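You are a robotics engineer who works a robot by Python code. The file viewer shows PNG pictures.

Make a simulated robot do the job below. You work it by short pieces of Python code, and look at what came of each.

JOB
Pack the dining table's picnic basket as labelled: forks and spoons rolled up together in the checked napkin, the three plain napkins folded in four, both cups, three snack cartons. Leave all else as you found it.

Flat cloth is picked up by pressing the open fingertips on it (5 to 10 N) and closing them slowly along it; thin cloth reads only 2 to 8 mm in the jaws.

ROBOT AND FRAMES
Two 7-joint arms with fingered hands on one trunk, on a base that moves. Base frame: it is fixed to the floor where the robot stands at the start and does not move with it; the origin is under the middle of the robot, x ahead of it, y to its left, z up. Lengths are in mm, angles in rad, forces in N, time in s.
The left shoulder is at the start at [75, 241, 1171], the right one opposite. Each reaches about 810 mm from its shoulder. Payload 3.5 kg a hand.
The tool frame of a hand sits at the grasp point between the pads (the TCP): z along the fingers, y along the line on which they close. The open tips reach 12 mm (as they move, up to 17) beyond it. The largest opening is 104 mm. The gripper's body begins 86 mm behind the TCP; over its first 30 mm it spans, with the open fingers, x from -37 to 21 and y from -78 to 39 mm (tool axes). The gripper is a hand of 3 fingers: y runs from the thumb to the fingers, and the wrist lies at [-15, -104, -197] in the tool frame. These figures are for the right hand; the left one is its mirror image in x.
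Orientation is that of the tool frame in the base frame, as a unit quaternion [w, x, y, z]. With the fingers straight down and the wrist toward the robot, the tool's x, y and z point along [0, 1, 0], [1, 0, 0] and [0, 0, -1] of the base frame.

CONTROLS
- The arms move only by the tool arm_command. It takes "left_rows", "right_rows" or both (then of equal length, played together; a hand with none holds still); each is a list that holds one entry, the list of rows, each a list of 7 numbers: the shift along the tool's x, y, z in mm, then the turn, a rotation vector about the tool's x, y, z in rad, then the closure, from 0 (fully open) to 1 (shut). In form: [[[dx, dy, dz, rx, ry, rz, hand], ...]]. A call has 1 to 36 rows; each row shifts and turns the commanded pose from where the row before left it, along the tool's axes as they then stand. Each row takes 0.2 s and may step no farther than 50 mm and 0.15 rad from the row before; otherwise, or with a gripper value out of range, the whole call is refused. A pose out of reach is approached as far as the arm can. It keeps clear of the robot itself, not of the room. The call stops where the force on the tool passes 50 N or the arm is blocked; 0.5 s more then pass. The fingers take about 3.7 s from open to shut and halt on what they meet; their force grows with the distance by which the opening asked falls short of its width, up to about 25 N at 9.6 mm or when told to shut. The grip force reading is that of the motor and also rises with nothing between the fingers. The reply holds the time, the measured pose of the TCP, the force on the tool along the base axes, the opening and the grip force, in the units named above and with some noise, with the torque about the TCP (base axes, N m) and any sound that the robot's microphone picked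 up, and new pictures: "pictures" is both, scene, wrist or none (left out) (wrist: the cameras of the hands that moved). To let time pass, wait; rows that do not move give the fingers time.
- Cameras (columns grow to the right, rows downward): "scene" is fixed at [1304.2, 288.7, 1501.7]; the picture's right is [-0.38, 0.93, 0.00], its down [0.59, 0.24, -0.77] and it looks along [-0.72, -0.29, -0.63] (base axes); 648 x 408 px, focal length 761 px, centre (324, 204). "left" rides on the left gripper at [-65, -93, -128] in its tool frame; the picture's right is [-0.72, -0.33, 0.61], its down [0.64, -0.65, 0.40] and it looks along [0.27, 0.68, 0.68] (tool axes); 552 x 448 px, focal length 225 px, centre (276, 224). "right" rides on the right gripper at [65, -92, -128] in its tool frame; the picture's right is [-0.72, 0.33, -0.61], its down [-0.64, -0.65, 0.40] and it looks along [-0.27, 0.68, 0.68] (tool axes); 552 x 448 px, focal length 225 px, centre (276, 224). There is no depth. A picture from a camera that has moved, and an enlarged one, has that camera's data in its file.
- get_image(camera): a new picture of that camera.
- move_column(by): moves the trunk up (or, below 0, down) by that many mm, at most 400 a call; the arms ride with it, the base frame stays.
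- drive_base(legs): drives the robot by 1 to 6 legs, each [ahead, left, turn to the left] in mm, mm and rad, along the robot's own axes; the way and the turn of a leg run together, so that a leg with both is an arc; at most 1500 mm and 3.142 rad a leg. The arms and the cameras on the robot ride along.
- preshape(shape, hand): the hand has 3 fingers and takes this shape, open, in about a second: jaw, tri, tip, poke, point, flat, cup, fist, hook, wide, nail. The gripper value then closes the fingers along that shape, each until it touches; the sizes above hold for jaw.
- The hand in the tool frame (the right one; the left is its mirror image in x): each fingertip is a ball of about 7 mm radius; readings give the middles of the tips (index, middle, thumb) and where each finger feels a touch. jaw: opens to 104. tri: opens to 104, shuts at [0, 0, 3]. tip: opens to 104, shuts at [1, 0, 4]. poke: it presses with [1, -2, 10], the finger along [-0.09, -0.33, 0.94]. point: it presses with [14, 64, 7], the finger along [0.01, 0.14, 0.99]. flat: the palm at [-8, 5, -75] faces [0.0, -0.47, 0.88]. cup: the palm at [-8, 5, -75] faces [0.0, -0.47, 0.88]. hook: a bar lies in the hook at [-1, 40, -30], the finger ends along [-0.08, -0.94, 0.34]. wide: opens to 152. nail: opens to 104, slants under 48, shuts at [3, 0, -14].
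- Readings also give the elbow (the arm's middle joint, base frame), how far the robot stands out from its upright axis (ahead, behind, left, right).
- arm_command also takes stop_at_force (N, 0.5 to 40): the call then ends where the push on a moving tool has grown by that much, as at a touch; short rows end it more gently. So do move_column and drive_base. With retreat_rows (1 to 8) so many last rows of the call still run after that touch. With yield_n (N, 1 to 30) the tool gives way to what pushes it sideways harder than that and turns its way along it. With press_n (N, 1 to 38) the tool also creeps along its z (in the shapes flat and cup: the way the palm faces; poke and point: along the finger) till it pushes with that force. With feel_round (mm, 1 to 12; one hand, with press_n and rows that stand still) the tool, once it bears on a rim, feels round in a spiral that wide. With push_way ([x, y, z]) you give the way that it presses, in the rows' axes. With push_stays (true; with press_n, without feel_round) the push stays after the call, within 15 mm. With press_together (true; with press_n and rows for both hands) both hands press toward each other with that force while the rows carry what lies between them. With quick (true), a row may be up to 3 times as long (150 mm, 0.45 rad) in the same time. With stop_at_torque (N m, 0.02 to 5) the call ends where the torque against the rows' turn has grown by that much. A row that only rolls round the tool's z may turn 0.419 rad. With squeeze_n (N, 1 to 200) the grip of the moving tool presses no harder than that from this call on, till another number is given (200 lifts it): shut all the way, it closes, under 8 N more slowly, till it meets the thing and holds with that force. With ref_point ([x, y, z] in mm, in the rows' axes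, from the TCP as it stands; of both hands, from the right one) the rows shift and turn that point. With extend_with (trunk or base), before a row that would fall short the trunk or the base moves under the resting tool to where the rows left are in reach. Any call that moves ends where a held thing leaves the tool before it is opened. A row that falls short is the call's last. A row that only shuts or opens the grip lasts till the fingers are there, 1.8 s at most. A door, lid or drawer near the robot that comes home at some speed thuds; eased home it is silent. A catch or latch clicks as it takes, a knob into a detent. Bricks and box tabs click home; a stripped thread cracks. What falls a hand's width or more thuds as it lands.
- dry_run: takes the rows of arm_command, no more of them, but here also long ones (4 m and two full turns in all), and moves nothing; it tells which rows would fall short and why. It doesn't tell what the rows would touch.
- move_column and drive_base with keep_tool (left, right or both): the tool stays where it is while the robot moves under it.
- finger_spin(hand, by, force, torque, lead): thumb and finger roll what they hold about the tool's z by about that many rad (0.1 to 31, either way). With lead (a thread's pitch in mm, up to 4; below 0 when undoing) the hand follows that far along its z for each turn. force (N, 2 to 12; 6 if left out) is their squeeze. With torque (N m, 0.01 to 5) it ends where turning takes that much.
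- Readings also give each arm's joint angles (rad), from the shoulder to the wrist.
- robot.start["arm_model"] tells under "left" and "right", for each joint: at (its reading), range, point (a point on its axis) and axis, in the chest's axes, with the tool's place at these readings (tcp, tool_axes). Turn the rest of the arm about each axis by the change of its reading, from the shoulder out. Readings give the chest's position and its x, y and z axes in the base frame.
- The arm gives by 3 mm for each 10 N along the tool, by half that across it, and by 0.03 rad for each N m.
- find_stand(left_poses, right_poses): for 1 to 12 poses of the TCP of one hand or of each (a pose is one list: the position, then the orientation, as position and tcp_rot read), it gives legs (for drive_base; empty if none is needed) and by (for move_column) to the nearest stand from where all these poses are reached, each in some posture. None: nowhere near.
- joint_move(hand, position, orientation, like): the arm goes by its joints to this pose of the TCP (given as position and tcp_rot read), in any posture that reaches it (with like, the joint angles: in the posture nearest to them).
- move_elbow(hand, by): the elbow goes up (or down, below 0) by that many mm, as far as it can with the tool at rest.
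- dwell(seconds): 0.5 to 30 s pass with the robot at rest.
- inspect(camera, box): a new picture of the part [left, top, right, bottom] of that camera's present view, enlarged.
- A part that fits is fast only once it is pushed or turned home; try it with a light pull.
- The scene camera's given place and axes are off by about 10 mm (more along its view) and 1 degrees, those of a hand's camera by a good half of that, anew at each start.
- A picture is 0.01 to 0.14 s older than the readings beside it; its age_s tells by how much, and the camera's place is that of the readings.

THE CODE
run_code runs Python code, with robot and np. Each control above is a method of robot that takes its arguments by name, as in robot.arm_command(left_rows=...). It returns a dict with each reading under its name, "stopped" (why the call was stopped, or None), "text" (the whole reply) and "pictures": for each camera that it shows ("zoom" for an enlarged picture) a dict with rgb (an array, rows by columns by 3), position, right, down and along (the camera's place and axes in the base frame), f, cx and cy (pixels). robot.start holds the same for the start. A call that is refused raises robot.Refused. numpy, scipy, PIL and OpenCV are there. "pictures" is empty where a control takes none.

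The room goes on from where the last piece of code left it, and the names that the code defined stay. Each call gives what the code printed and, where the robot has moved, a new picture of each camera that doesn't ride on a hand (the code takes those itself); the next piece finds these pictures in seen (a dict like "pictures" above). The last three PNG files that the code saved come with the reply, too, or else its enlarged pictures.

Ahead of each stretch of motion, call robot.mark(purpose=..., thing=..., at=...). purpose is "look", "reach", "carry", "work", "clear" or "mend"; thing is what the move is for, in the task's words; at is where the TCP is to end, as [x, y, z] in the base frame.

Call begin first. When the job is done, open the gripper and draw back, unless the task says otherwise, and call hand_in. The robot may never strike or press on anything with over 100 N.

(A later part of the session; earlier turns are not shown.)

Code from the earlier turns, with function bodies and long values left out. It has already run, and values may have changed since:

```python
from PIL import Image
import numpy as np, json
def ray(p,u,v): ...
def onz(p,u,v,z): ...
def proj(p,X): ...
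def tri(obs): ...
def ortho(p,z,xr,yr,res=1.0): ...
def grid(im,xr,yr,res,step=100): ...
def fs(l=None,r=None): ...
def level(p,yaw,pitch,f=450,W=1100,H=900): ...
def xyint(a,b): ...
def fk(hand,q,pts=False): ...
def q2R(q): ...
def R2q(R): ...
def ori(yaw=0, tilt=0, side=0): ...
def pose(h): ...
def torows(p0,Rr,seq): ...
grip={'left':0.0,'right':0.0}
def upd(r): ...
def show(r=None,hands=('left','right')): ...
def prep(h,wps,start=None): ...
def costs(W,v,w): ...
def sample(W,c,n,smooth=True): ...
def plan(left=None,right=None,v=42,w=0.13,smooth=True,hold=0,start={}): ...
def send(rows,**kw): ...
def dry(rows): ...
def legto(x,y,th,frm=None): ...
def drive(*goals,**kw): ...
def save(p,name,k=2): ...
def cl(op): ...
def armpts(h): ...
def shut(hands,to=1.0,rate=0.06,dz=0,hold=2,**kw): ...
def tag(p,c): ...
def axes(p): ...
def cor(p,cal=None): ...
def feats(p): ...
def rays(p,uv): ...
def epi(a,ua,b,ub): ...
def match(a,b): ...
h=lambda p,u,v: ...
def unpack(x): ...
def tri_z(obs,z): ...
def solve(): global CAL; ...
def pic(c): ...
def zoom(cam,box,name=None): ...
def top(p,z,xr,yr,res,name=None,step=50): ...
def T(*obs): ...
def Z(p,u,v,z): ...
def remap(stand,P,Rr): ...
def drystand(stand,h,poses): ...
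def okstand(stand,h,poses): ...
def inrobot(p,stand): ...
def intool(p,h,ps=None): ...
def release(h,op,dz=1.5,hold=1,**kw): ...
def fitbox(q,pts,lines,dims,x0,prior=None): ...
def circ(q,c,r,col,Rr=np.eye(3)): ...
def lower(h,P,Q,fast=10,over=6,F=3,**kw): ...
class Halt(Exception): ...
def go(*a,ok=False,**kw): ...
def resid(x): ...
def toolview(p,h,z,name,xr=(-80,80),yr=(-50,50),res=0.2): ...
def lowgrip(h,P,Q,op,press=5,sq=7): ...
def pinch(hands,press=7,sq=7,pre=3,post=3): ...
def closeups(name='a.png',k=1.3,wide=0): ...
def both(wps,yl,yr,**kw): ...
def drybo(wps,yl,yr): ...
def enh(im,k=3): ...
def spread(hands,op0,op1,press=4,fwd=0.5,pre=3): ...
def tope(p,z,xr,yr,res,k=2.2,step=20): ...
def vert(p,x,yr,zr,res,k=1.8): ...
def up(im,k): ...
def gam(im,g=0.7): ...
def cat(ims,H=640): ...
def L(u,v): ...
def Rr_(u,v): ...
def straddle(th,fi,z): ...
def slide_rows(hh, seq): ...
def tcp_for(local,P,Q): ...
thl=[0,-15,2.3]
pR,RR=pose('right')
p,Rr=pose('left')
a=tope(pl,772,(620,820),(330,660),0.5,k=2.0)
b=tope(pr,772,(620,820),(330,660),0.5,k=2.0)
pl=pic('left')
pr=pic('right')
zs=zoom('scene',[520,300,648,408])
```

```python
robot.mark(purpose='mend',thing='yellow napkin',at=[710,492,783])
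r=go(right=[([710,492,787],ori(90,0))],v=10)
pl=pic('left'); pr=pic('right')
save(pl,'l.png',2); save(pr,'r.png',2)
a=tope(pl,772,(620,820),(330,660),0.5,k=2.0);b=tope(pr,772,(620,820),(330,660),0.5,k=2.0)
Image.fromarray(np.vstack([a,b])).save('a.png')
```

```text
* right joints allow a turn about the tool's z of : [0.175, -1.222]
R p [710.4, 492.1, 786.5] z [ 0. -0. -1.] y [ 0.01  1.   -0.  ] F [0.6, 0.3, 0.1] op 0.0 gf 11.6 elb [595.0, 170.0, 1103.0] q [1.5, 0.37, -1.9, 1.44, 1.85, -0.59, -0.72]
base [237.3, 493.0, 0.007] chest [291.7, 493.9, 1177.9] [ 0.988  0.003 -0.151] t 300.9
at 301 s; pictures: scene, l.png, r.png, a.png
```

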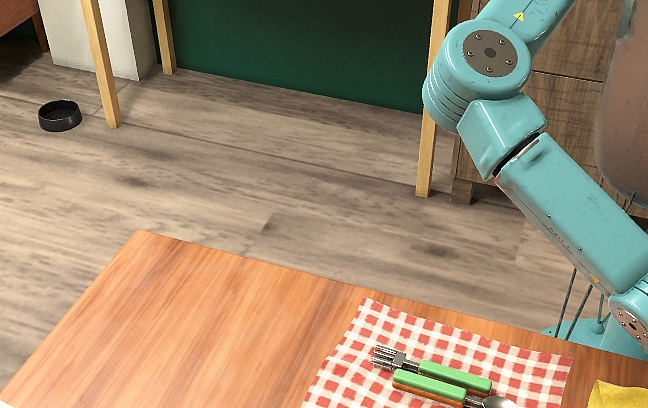

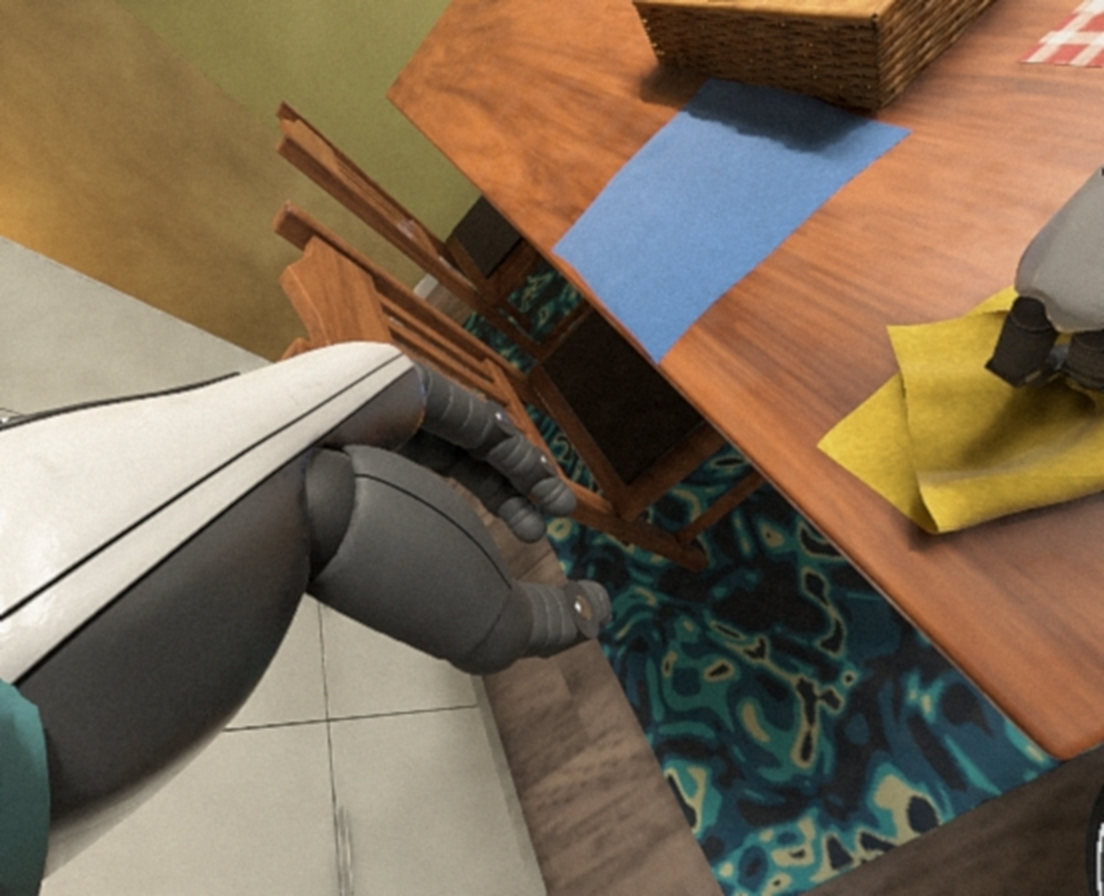

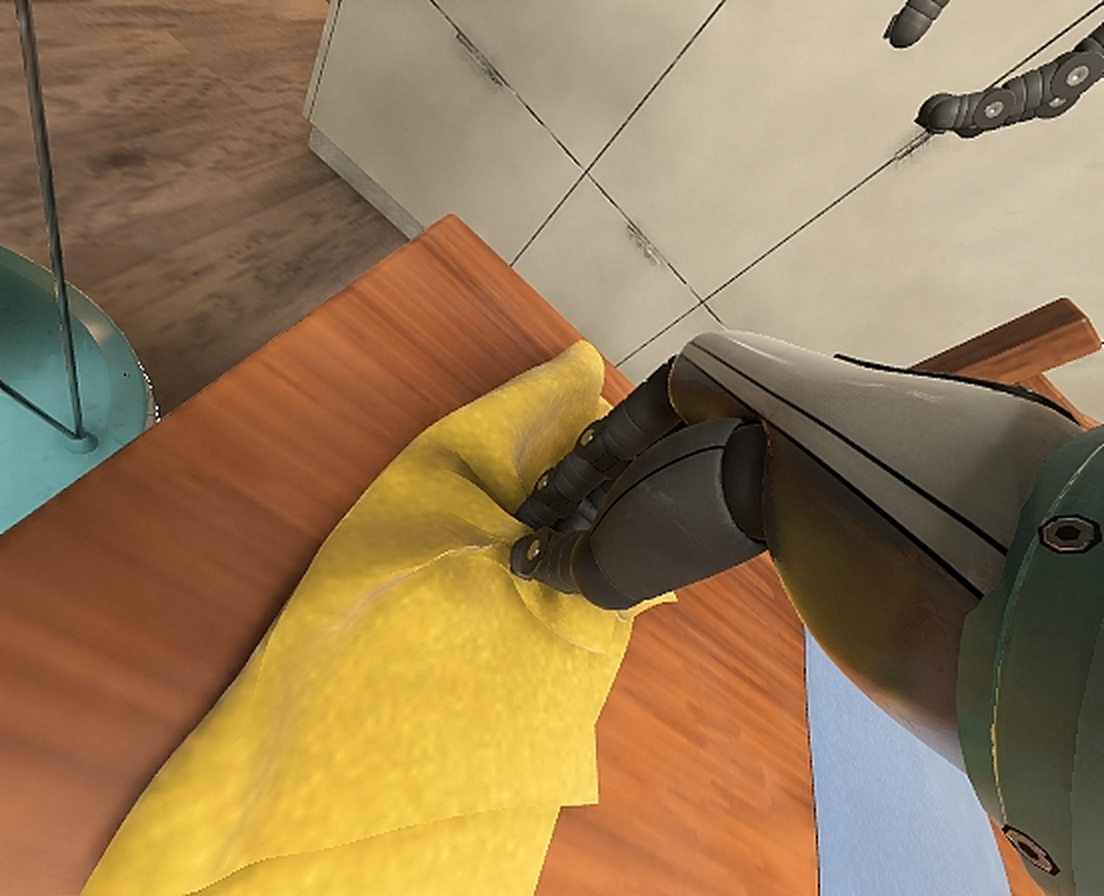

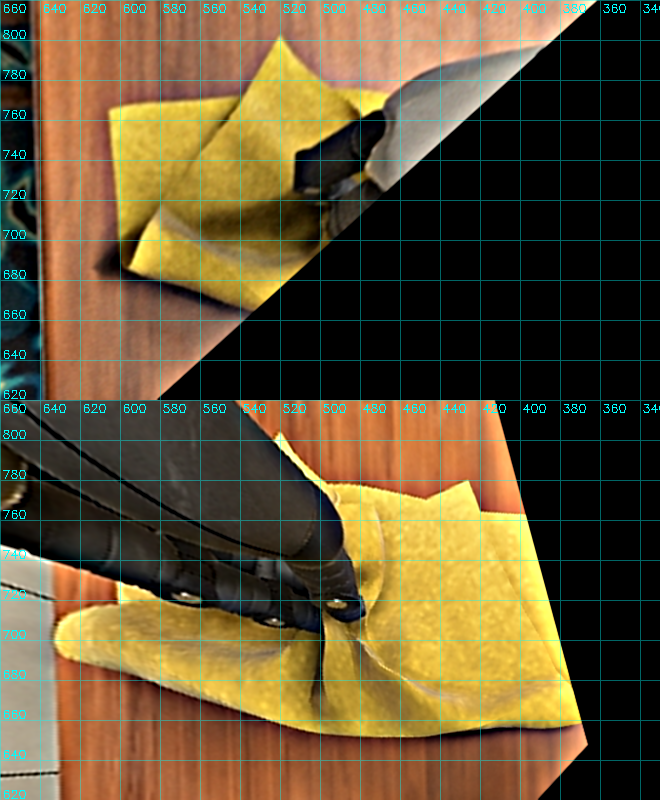

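```python
rows=[[0,0,0,0,0,0,cl(8)]]+[[0,0,0,0,0,0,cl(16)]]+[[0,0,0,0,0,0,cl(24)]]+[[0,0,0,0,0,0,cl(30)]]
r=send({'right':[[0,0,1.0,0,0,0,cl(30)],[0,0,0,0,0,0,cl(30)]]});show(r,['right'])
Qr=ori(70,22);Ql=ori(-70,22)
r=go(right=[([710,492,835],ori(90,0),cl(30)),([740,450,860],ori(80,10),cl(20)),(tcp_for(thl,[772,415,840],Qr),Qr,cl(13))],
     left=[([750,680,920],ori(-30,8),cl(20)),(tcp_for(thl,[790,560,850],Ql),Ql,cl(13))],v=28,hold=1)
pl=pic('left'); pr=pic('right')
save(pl,'l.png',2); save(pr,'r.png',2)
a=tope(pl,772,(620,820),(330,660),0.5,k=2.0);b=tope(pr,772,(620,820),(330,660),0.5,k=2.0)
Image.fromarray(np.vstack([a,b])).save('a.png')
```

```text
* right joints allow a turn about the tool's z of : [0.175, -1.222]
R p [710.3, 492.1, 785.4] z [ 0. -0. -1.] y [ 0.01  1.   -0.  ] F [0.4, 0.2, -0.2] op 28.2 gf 0.1 elb [594.0, 170.0, 1102.0] q [1.5, 0.37, -1.9, 1.44, 1.85, -0.59, -0.72]
base [237.3, 493.0, 0.007] chest [291.8, 493.9, 1177.9] [ 0.988  0.003 -0.151] t 301.8
 * left joints allow a turn about the tool's z of : [1.571, -3.84]
 * right joints allow a turn about the tool's z of : [0.175, -2.443]
L p [795.3, 548.1, 857.9] z [ 0.13 -0.35 -0.93] y [ 0.32 -0.87  0.37] F [0.3, -2.2, 0.6] op 13.3 gf 0.1 elb [592.0, 847.0, 1190.0] q [1.86, 0.44, -2.43, 1.45, 0.81, 0.37, 0.81]
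R p [777.1, 427.1, 847.9] z [ 0.13  0.35 -0.93] y [0.31 0.87 0.38] F [0.2, 0.7, -0.7] op 16.7 gf 4.3 elb [539.0, 78.0, 1076.0] q [1.31, 0.72, -1.57, 1.53, 2.09, -0.42, -0.98]
base [237.3, 493.0, 0.007] chest [292.2, 493.9, 1176.9] [ 0.988  0.003 -0.152] t 305.2
at 305 s; pictures: scene, l.png, r.png, a.png
```

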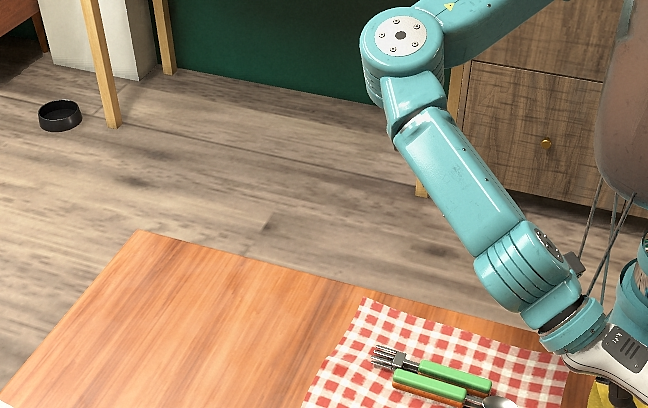

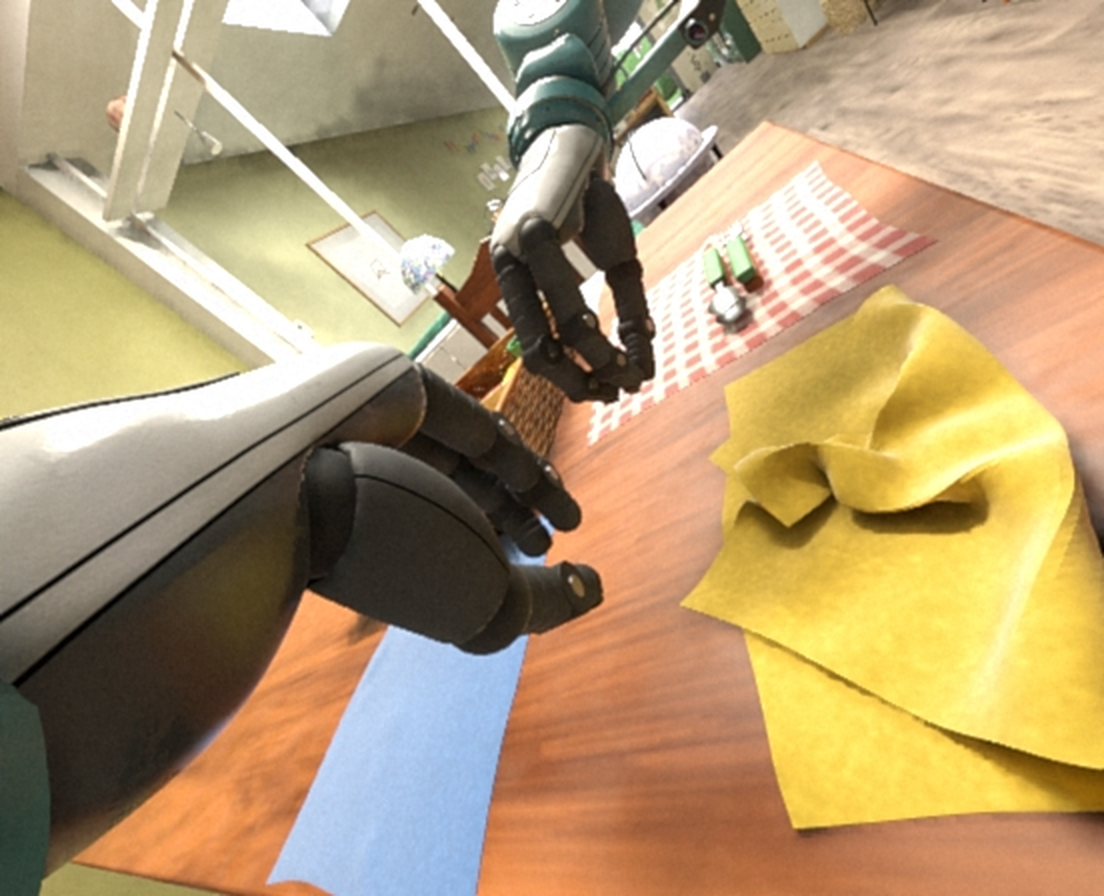

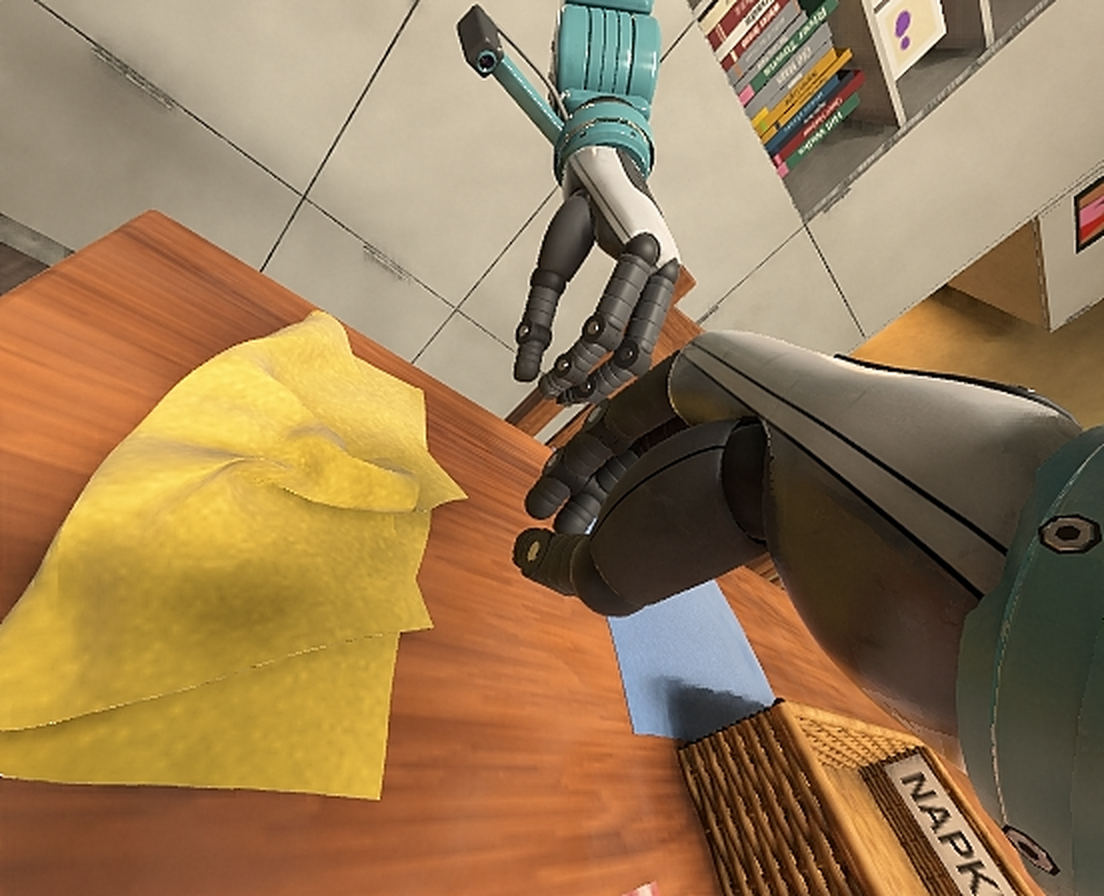

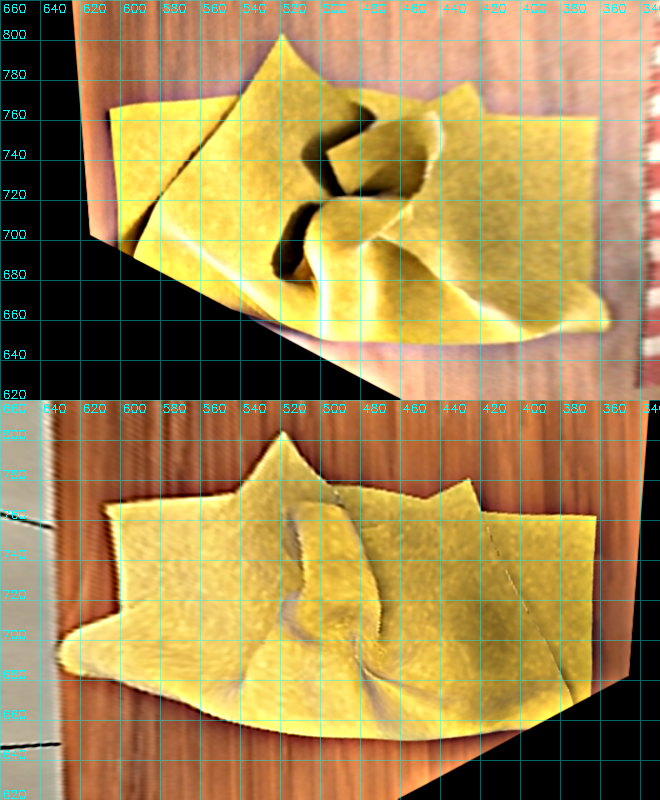

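```python
cL=[-3.0,-15.5,12.9];cR=[3.0,-15.5,12.9]
A=tcp_for(cL,[791,520,775],Ql);B=tcp_for(cR,[771,427,775],Qr)
r=go(left=[(A+[0,4,25],Ql),(A,Ql)],right=[(B+[0,-2,25],Qr),(B,Qr)],v=16)
def drag(paths,press=4,step=6,pre=3,post=1,**kw):
    # paths: hand -> list of xy shifts from the present place
    from scipy.interpolate import interp1d
    Ls={};n=1
    for hh,pts in paths.items():
        pts=np.array([[0,0]]+list(pts),float);s=np.r_[0,np.cumsum(np.linalg.norm(np.diff(pts,axis=0),axis=1))];Ls[hh]=(s,pts);n=max(n,int(np.ceil(s[-1]/step)))
    rows={}
    for hh,(s,pts) in Ls.items():
        p,Rr=pose(hh);f=interp1d(s,pts,axis=0)
        seq=[(p,Rr,grip[hh])]*pre+[(p+np.r_[f(min(s[-1],s[-1]*(i+1)/n)),0],Rr,grip[hh]) for i in range(n)];seq+=[seq[-1]]*post
        rows[hh]=torows(p,Rr,seq);pw=[float(x) for x in Rr.T@np.array([0,0,-1.])]
    r=send(rows,press_n=press,push_way=pw,**kw);show(r,tuple(paths));print(r['stopped']);return r
r=drag({'left':[(-1,50),(-18,85)],'right':[(1,-32),(-6,-58)]},press=4,step=7)
pl=pic('left'); pr=pic('right')
save(pl,'l.png',2); save(pr,'r.png',2)
a=tope(pl,772,(620,820),(330,660),0.5,k=2.0);b=tope(pr,772,(620,820),(330,660),0.5,k=2.0)
Image.fromarray(np.vstack([a,b])).save('a.png')
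```

```text
* left joints allow a turn about the tool's z of : [0.873, -3.316]
 * right joints allow a turn about the tool's z of : [0.175, -1.571]
L p [796.8, 511.7, 792.9] z [ 0.13 -0.36 -0.92] y [ 0.31 -0.87  0.38] F [0.0, -2.7, 0.6] op 13.3 gf 0.1 elb [599.0, 816.0, 1125.0] q [1.62, 0.34, -2.31, 1.24, 0.74, 0.36, 0.79]
R p [776.5, 434.9, 792.7] z [ 0.13  0.35 -0.93] y [0.31 0.87 0.37] F [0.4, 0.8, -0.4] op 13.3 gf 0.1 elb [534.0, 99.0, 1036.0] q [1.15, 0.63, -1.48, 1.39, 2.11, -0.44, -1.14]
base [237.3, 493.0, 0.007] chest [292.1, 493.9, 1176.9] [ 0.988  0.003 -0.152] t 307.1
 * left_touch : [None, None, [-4.1, -18.5, 12.3]]
 * right_touch : [None, None, [3.3, -18.9, 13.0]]
 * left joints allow a turn about the tool's z of : [4.712, -0.349]
 * right joints allow a turn about the tool's z of : [0.349, -2.094]
L p [778.9, 597.6, 787.3] z [ 0.13 -0.36 -0.93] y [ 0.32 -0.87  0.38] F [1.2, -3.5, 4.8] op 15.0 gf 0.1 elb [577.0, 874.0, 1133.0] q [1.65, 0.54, -2.37, 1.34, 0.67, 0.46, 0.76]
R p [771.4, 377.7, 788.6] z [ 0.13  0.35 -0.93] y [0.32 0.87 0.37] F [0.8, 2.3, 4.9] op 12.9 gf 0.0 elb [507.0, 71.0, 1030.0] q [1.06, 0.74, -1.35, 1.39, 2.17, -0.55, -1.27]
base [237.3, 493.0, 0.007] chest [291.6, 493.9, 1177.0] [ 0.988  0.003 -0.151] t 311.1
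None
at 311 s; pictures: scene, l.png, r.png, a.png
```

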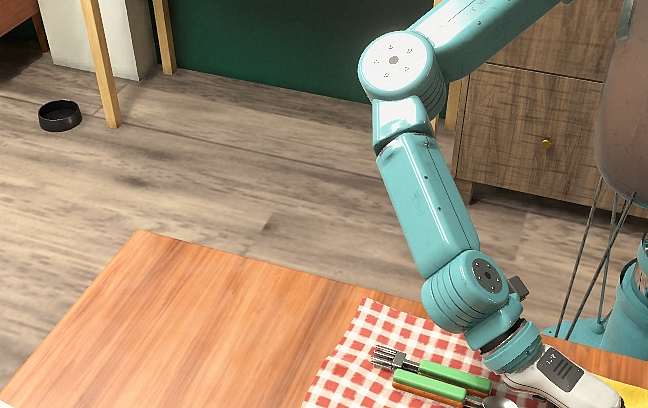

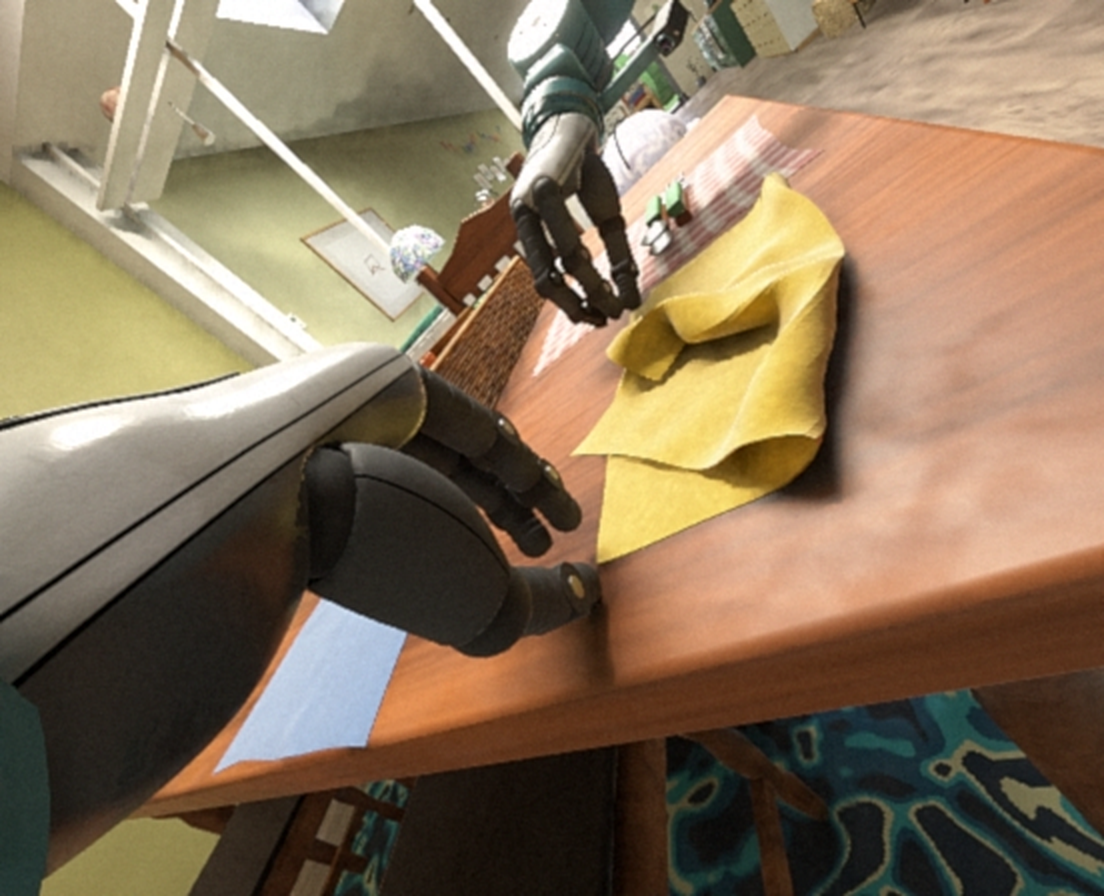

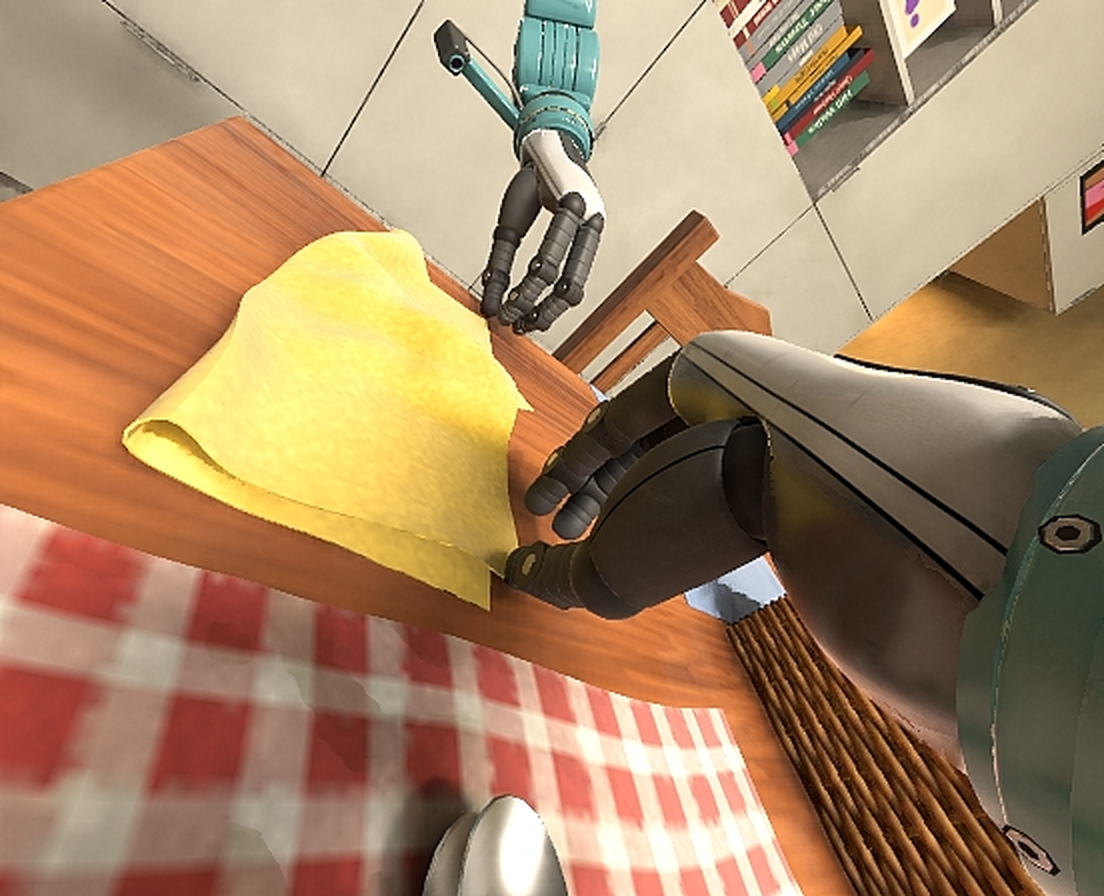

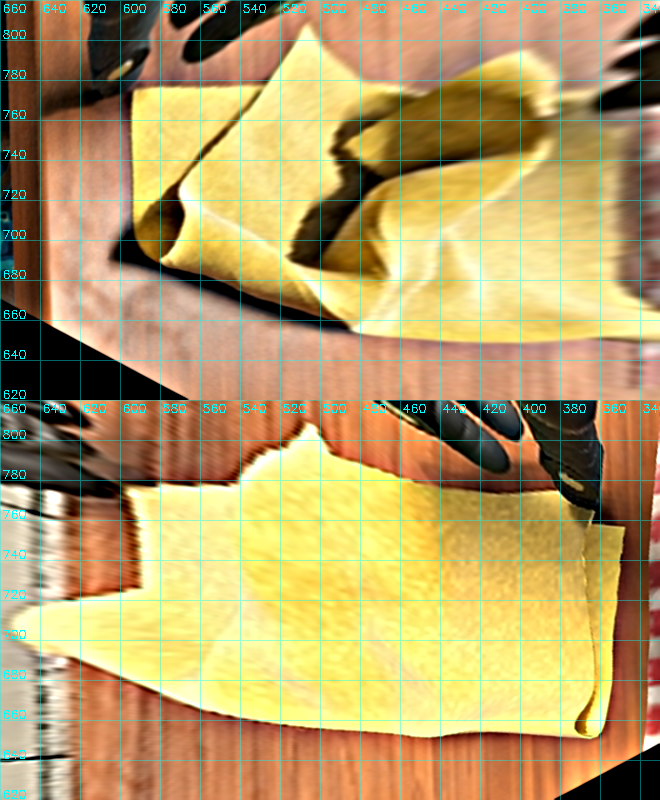

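```python
cL=[-3.5,-17,12.6];cR=[3.3,-17,12.8]
c=T((pl,572/2,454/2),(pr,533/2,409/2));print(c)
A=tcp_for(cL,[c[0][0]-4,c[0][1]+0.5,775],Ql);p,Rr=pose('left')
r=go(left=[(p+[3,0,18],Ql),(A+[0,12,16],Ql),(A,Ql)],v=16)
r=drag({'left':[(-3,52),(-22,85)],'right':[(-5,-12)]},press=5,step=7)
pl=pic('left'); pr=pic('right')
save(pl,'l.png',2); save(pr,'r.png',2)
a=tope(pl,772,(620,820),(330,660),0.5,k=2.0);b=tope(pr,772,(620,820),(330,660),0.5,k=2.0)
Image.fromarray(np.vstack([a,b])).save('a.png')
```

```text
(array([807.4, 506. , 771.8]), [0.3, 0.3])
 * right_touch : [None, None, [4.0, -17.9, 13.3]]
 * left joints allow a turn about the tool's z of : [0.698, -3.142]
L p [809.4, 496.9, 791.4] z [ 0.13 -0.35 -0.93] y [ 0.32 -0.87  0.38] F [0.5, -2.1, 1.4] op 14.3 gf 0.1 elb [600.0, 802.0, 1113.0] q [1.57, 0.3, -2.25, 1.15, 0.56, 0.36, 0.96]
base [237.3, 493.0, 0.007] chest [291.8, 494.0, 1177.0] [ 0.988  0.003 -0.152] t 313.6
 * left_touch : [None, None, [-3.4, -17.0, 12.6]]
 * right_touch : [None, None, [4.4, -16.9, 11.3]]
 * left joints allow a turn about the tool's z of : [1.222, -3.84]
 * right joints allow a turn about the tool's z of : [0.349, -2.269]
L p [788.4, 581.5, 788.4] z [ 0.13 -0.35 -0.93] y [ 0.32 -0.87  0.38] F [0.5, -4.3, 6.2] op 13.9 gf 0.0 elb [577.0, 869.0, 1120.0] q [1.59, 0.53, -2.26, 1.3, 0.5, 0.42, 0.89]
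R p [767.3, 366.2, 787.6] z [ 0.13  0.35 -0.93] y [0.32 0.87 0.37] F [1.8, 2.3, 5.3] op 14.6 gf 0.1 elb [500.0, 64.0, 1030.0] q [1.04, 0.77, -1.32, 1.4, 2.18, -0.57, -1.3]
base [237.3, 493.0, 0.007] chest [291.4, 494.0, 1177.0] [ 0.988  0.003 -0.151] t 317.6
None
at 318 s; pictures: scene, l.png, r.png, a.png
```

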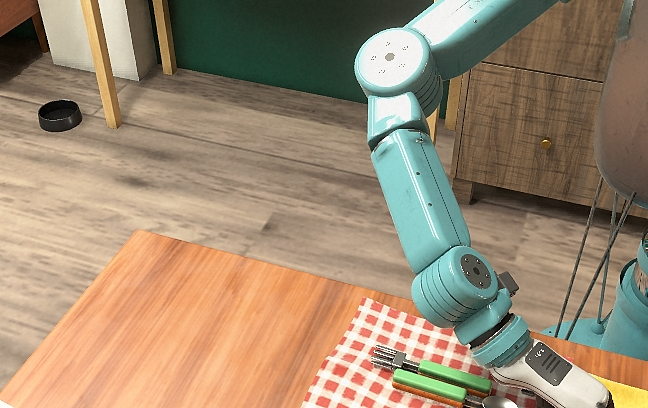

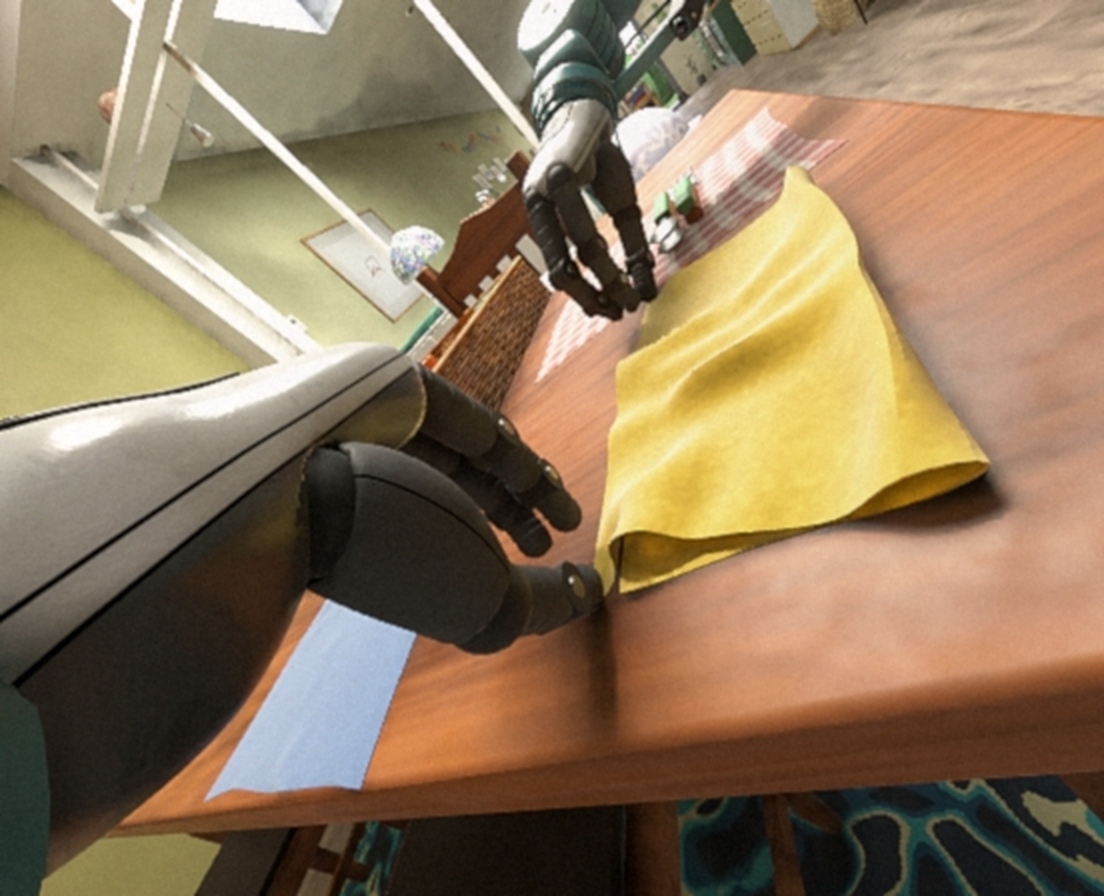

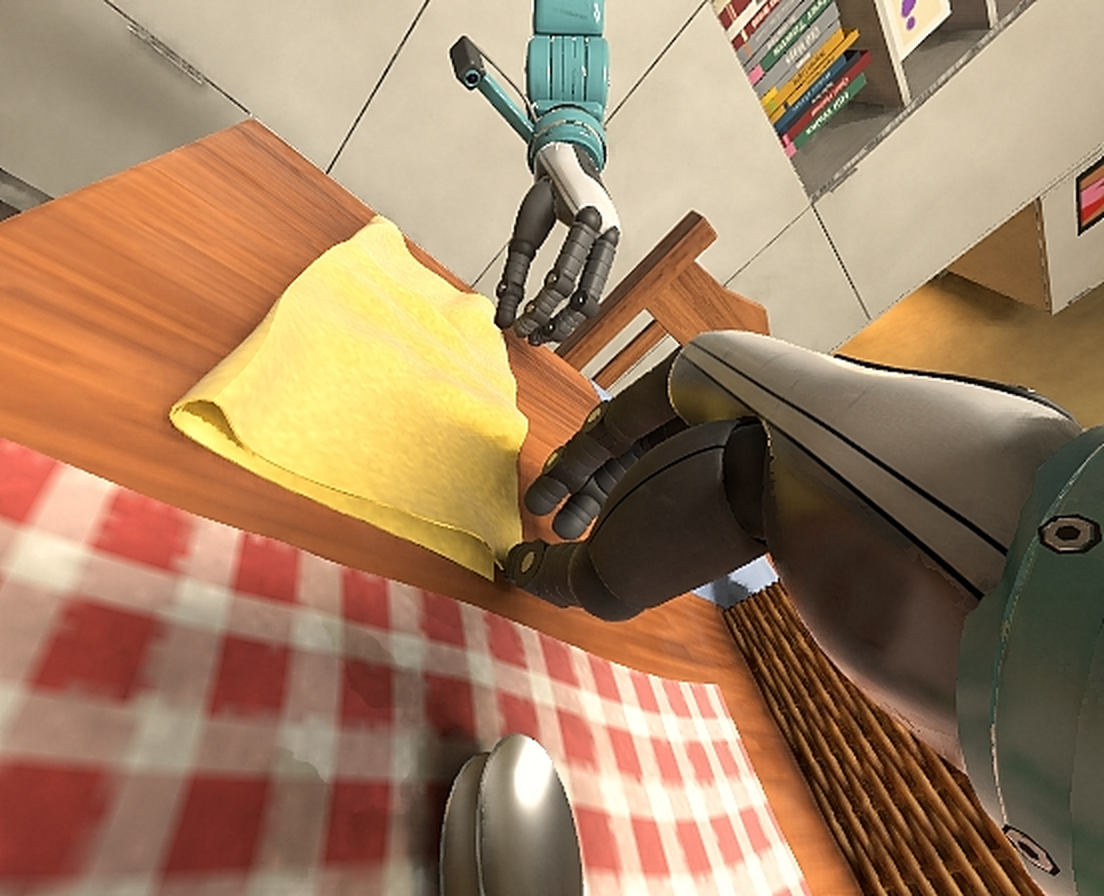

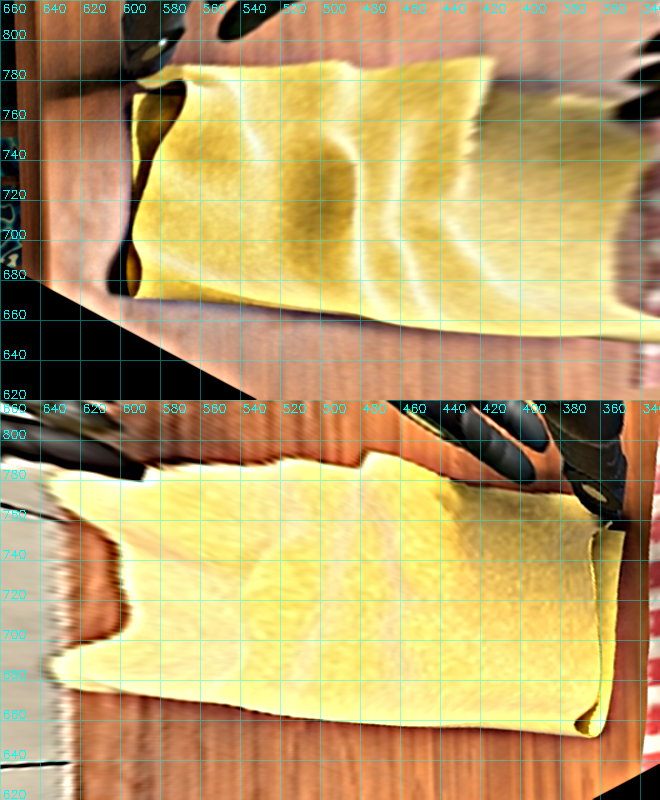

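```python
r=drag({'left':[(0,5)],'right':[(0,-5)]},press=5,step=3,pre=0,post=1)
pL,_=pose('left');pR,_=pose('right')
robot.mark(purpose='reach',thing='yellow napkin',at=[667,505,783])
r=go(left=[(pL+[0,3,25],Ql),([765,650,860],ori(-75,20),cl(25)),([740,720,880],ori(-85,25),cl(35))],
     right=[(pR+[0,-2,25],Qr),([730,410,860],ori(78,10),cl(45)),([675,490,860],ori(85,0),cl(70))],v=26,hold=1)
pl=pic('left'); pr=pic('right')
save(pl,'l.png',2); save(pr,'r.png',2)
a=tope(pl,772,(620,820),(330,660),0.5,k=2.0);b=tope(pr,772,(620,820),(330,660),0.5,k=2.0)
Image.fromarray(np.vstack([a,b])).save('a.png')
```

```text
* right_touch : [None, None, [4.6, -17.4, 11.8]]
 * left joints allow a turn about the tool's z of : [1.222, -4.014]
 * right joints allow a turn about the tool's z of : [0.349, -2.094]
L p [788.2, 586.8, 787.8] z [ 0.13 -0.35 -0.93] y [ 0.32 -0.87  0.38] F [0.0, -4.1, 4.8] op 16.7 gf 0.0 elb [576.0, 871.0, 1121.0] q [1.59, 0.54, -2.26, 1.3, 0.49, 0.43, 0.9]
R p [766.9, 360.6, 787.2] z [ 0.13  0.35 -0.93] y [0.31 0.87 0.37] F [0.5, 2.5, 5.5] op 14.6 gf 0.1 elb [498.0, 62.0, 1030.0] q [1.03, 0.78, -1.31, 1.4, 2.19, -0.58, -1.31]
base [237.3, 493.0, 0.007] chest [291.5, 494.0, 1177.0] [ 0.988  0.003 -0.151] t 318.7
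None
 * left joints allow a turn about the tool's z of : [6.283, -4.363]
 * right joints allow a turn about the tool's z of : [2.967, -2.793]
L p [739.8, 719.5, 878.5] z [ 0.04 -0.42 -0.91] y [ 0.08 -0.9   0.42] F [-0.5, -2.7, 1.6] op 35.4 gf 0.1 elb [511.0, 961.0, 1163.0] q [1.75, 0.92, -2.2, 1.37, -0.06, 0.92, 1.19]
R p [675.2, 489.1, 856.3] z [ 0. -0. -1.] y [0.09 1.   0.  ] F [0.8, -0.7, -0.6] op 70.4 gf 0.0 elb [585.0, 130.0, 1123.0] q [1.56, 0.52, -1.76, 1.79, 1.52, -0.71, -0.25]
base [237.3, 493.0, 0.007] chest [292.0, 493.7, 1177.2] [ 0.988  0.003 -0.152] t 321.8
at 322 s; pictures: scene, l.png, r.png, a.png
```

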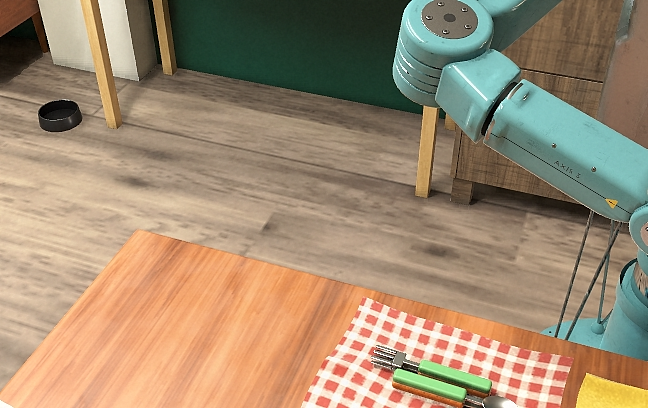

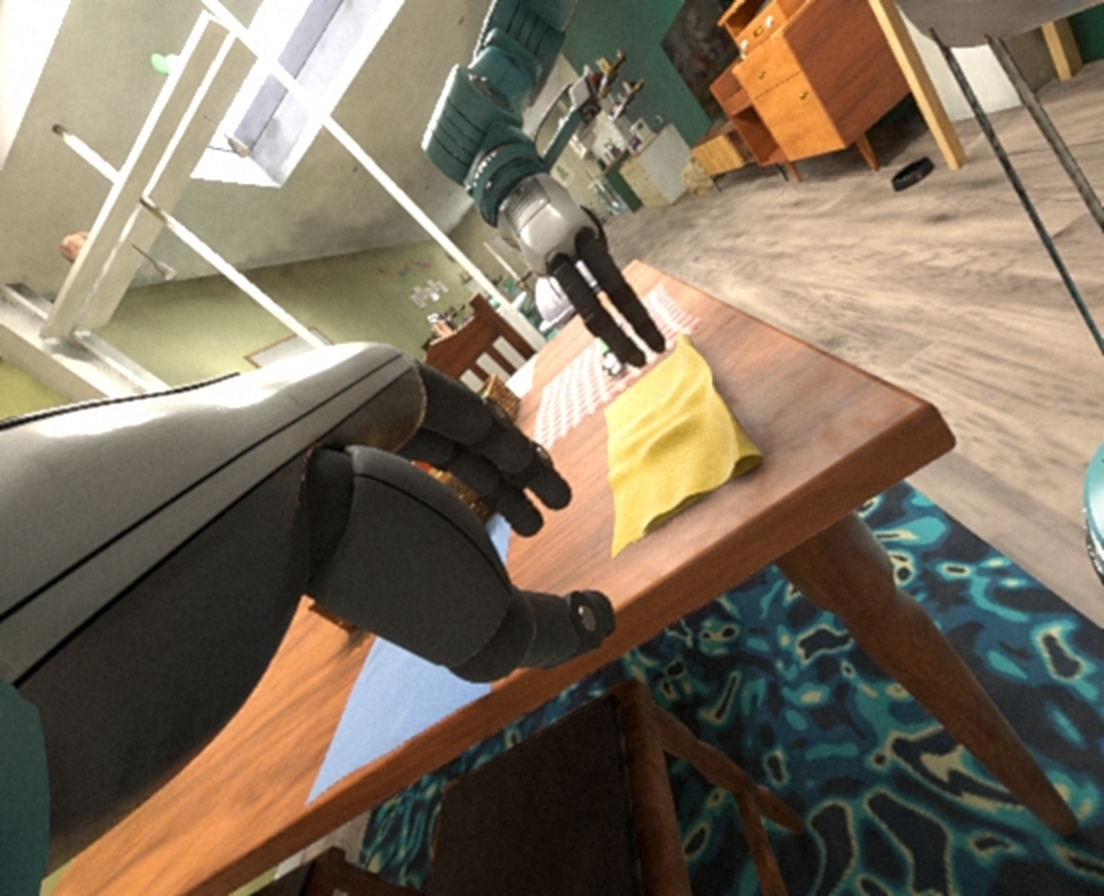

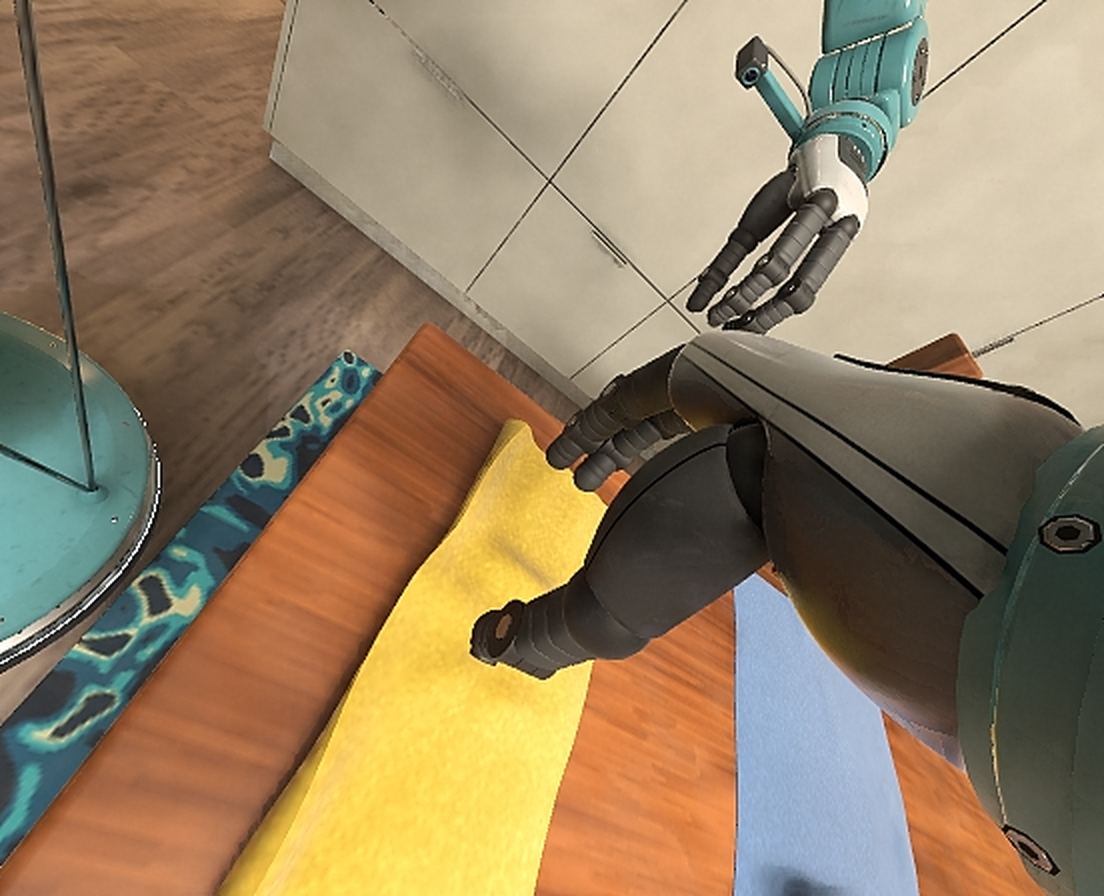

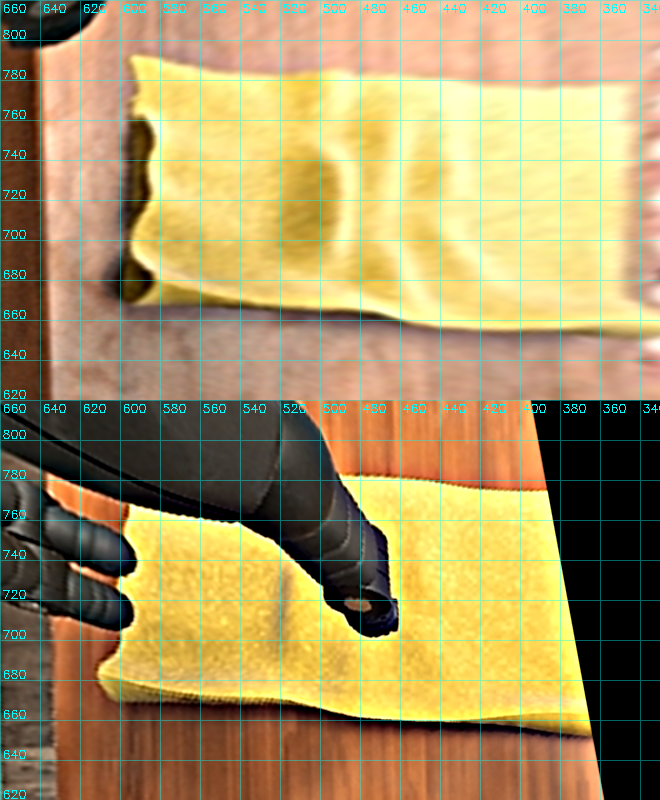

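```python
P0,Q0,g0=straddle((664,462),(674,555),786)
r=go(right=[(P0+[0,0,25],Q0,g0),(P0,Q0,g0)],v=16)
robot.mark(purpose='work',thing='yellow napkin',at=[669,575,783])
p,Rr=pose('right');seq=[(p,Rr,g0)]*4
for t in np.linspace(0,1,10)[1:]:
    P_,Q_,g_=straddle(np.array([664,462])+t*np.array([5,63]),np.array([674,555])+t*np.array([-5,63.5]),p[2]);seq.append((P_,Q_,g0))
seq.append(seq[-1])
r=send({'right':torows(p,Rr,seq)},press_n=4);show(r,['right']);print(r['stopped'])
pl=pic('left'); pr=pic('right')
save(pl,'l.png',2); save(pr,'r.png',2)
a=tope(pl,772,(620,820),(370,700),0.5,k=2.0);b=tope(pr,772,(620,820),(370,700),0.5,k=2.0)
Image.fromarray(np.vstack([a,b])).save('a.png')
```

```text
* right joints allow a turn about the tool's z of : [0.0, -2.618]
R p [667.5, 510.6, 785.9] z [-0.01 -0.   -1.  ] y [ 0.11  0.99 -0.  ] F [0.4, -0.1, 0.2] op 76.8 gf 0.1 elb [586.0, 159.0, 1084.0] q [1.43, 0.41, -1.83, 1.66, 1.4, -0.6, -0.22]
base [237.3, 493.0, 0.007] chest [292.2, 493.9, 1176.8] [ 0.988  0.003 -0.152] t 323.4
 * right joints allow a turn about the tool's z of : [0.0, -1.222]
R p [670.4, 573.3, 782.4] z [ 0.    0.01 -1.  ] y [-0.    1.    0.01] F [-0.1, -1.5, 4.1] op 76.8 gf 0.0 elb [595.0, 218.0, 1070.0] q [1.39, 0.21, -1.78, 1.46, 1.51, -0.64, -0.39]
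base [237.3, 493.0, 0.007] chest [291.9, 493.7, 1176.9] [ 0.988  0.003 -0.152] t 326.4
None
at 326 s; pictures: scene, l.png, r.png, a.png
```

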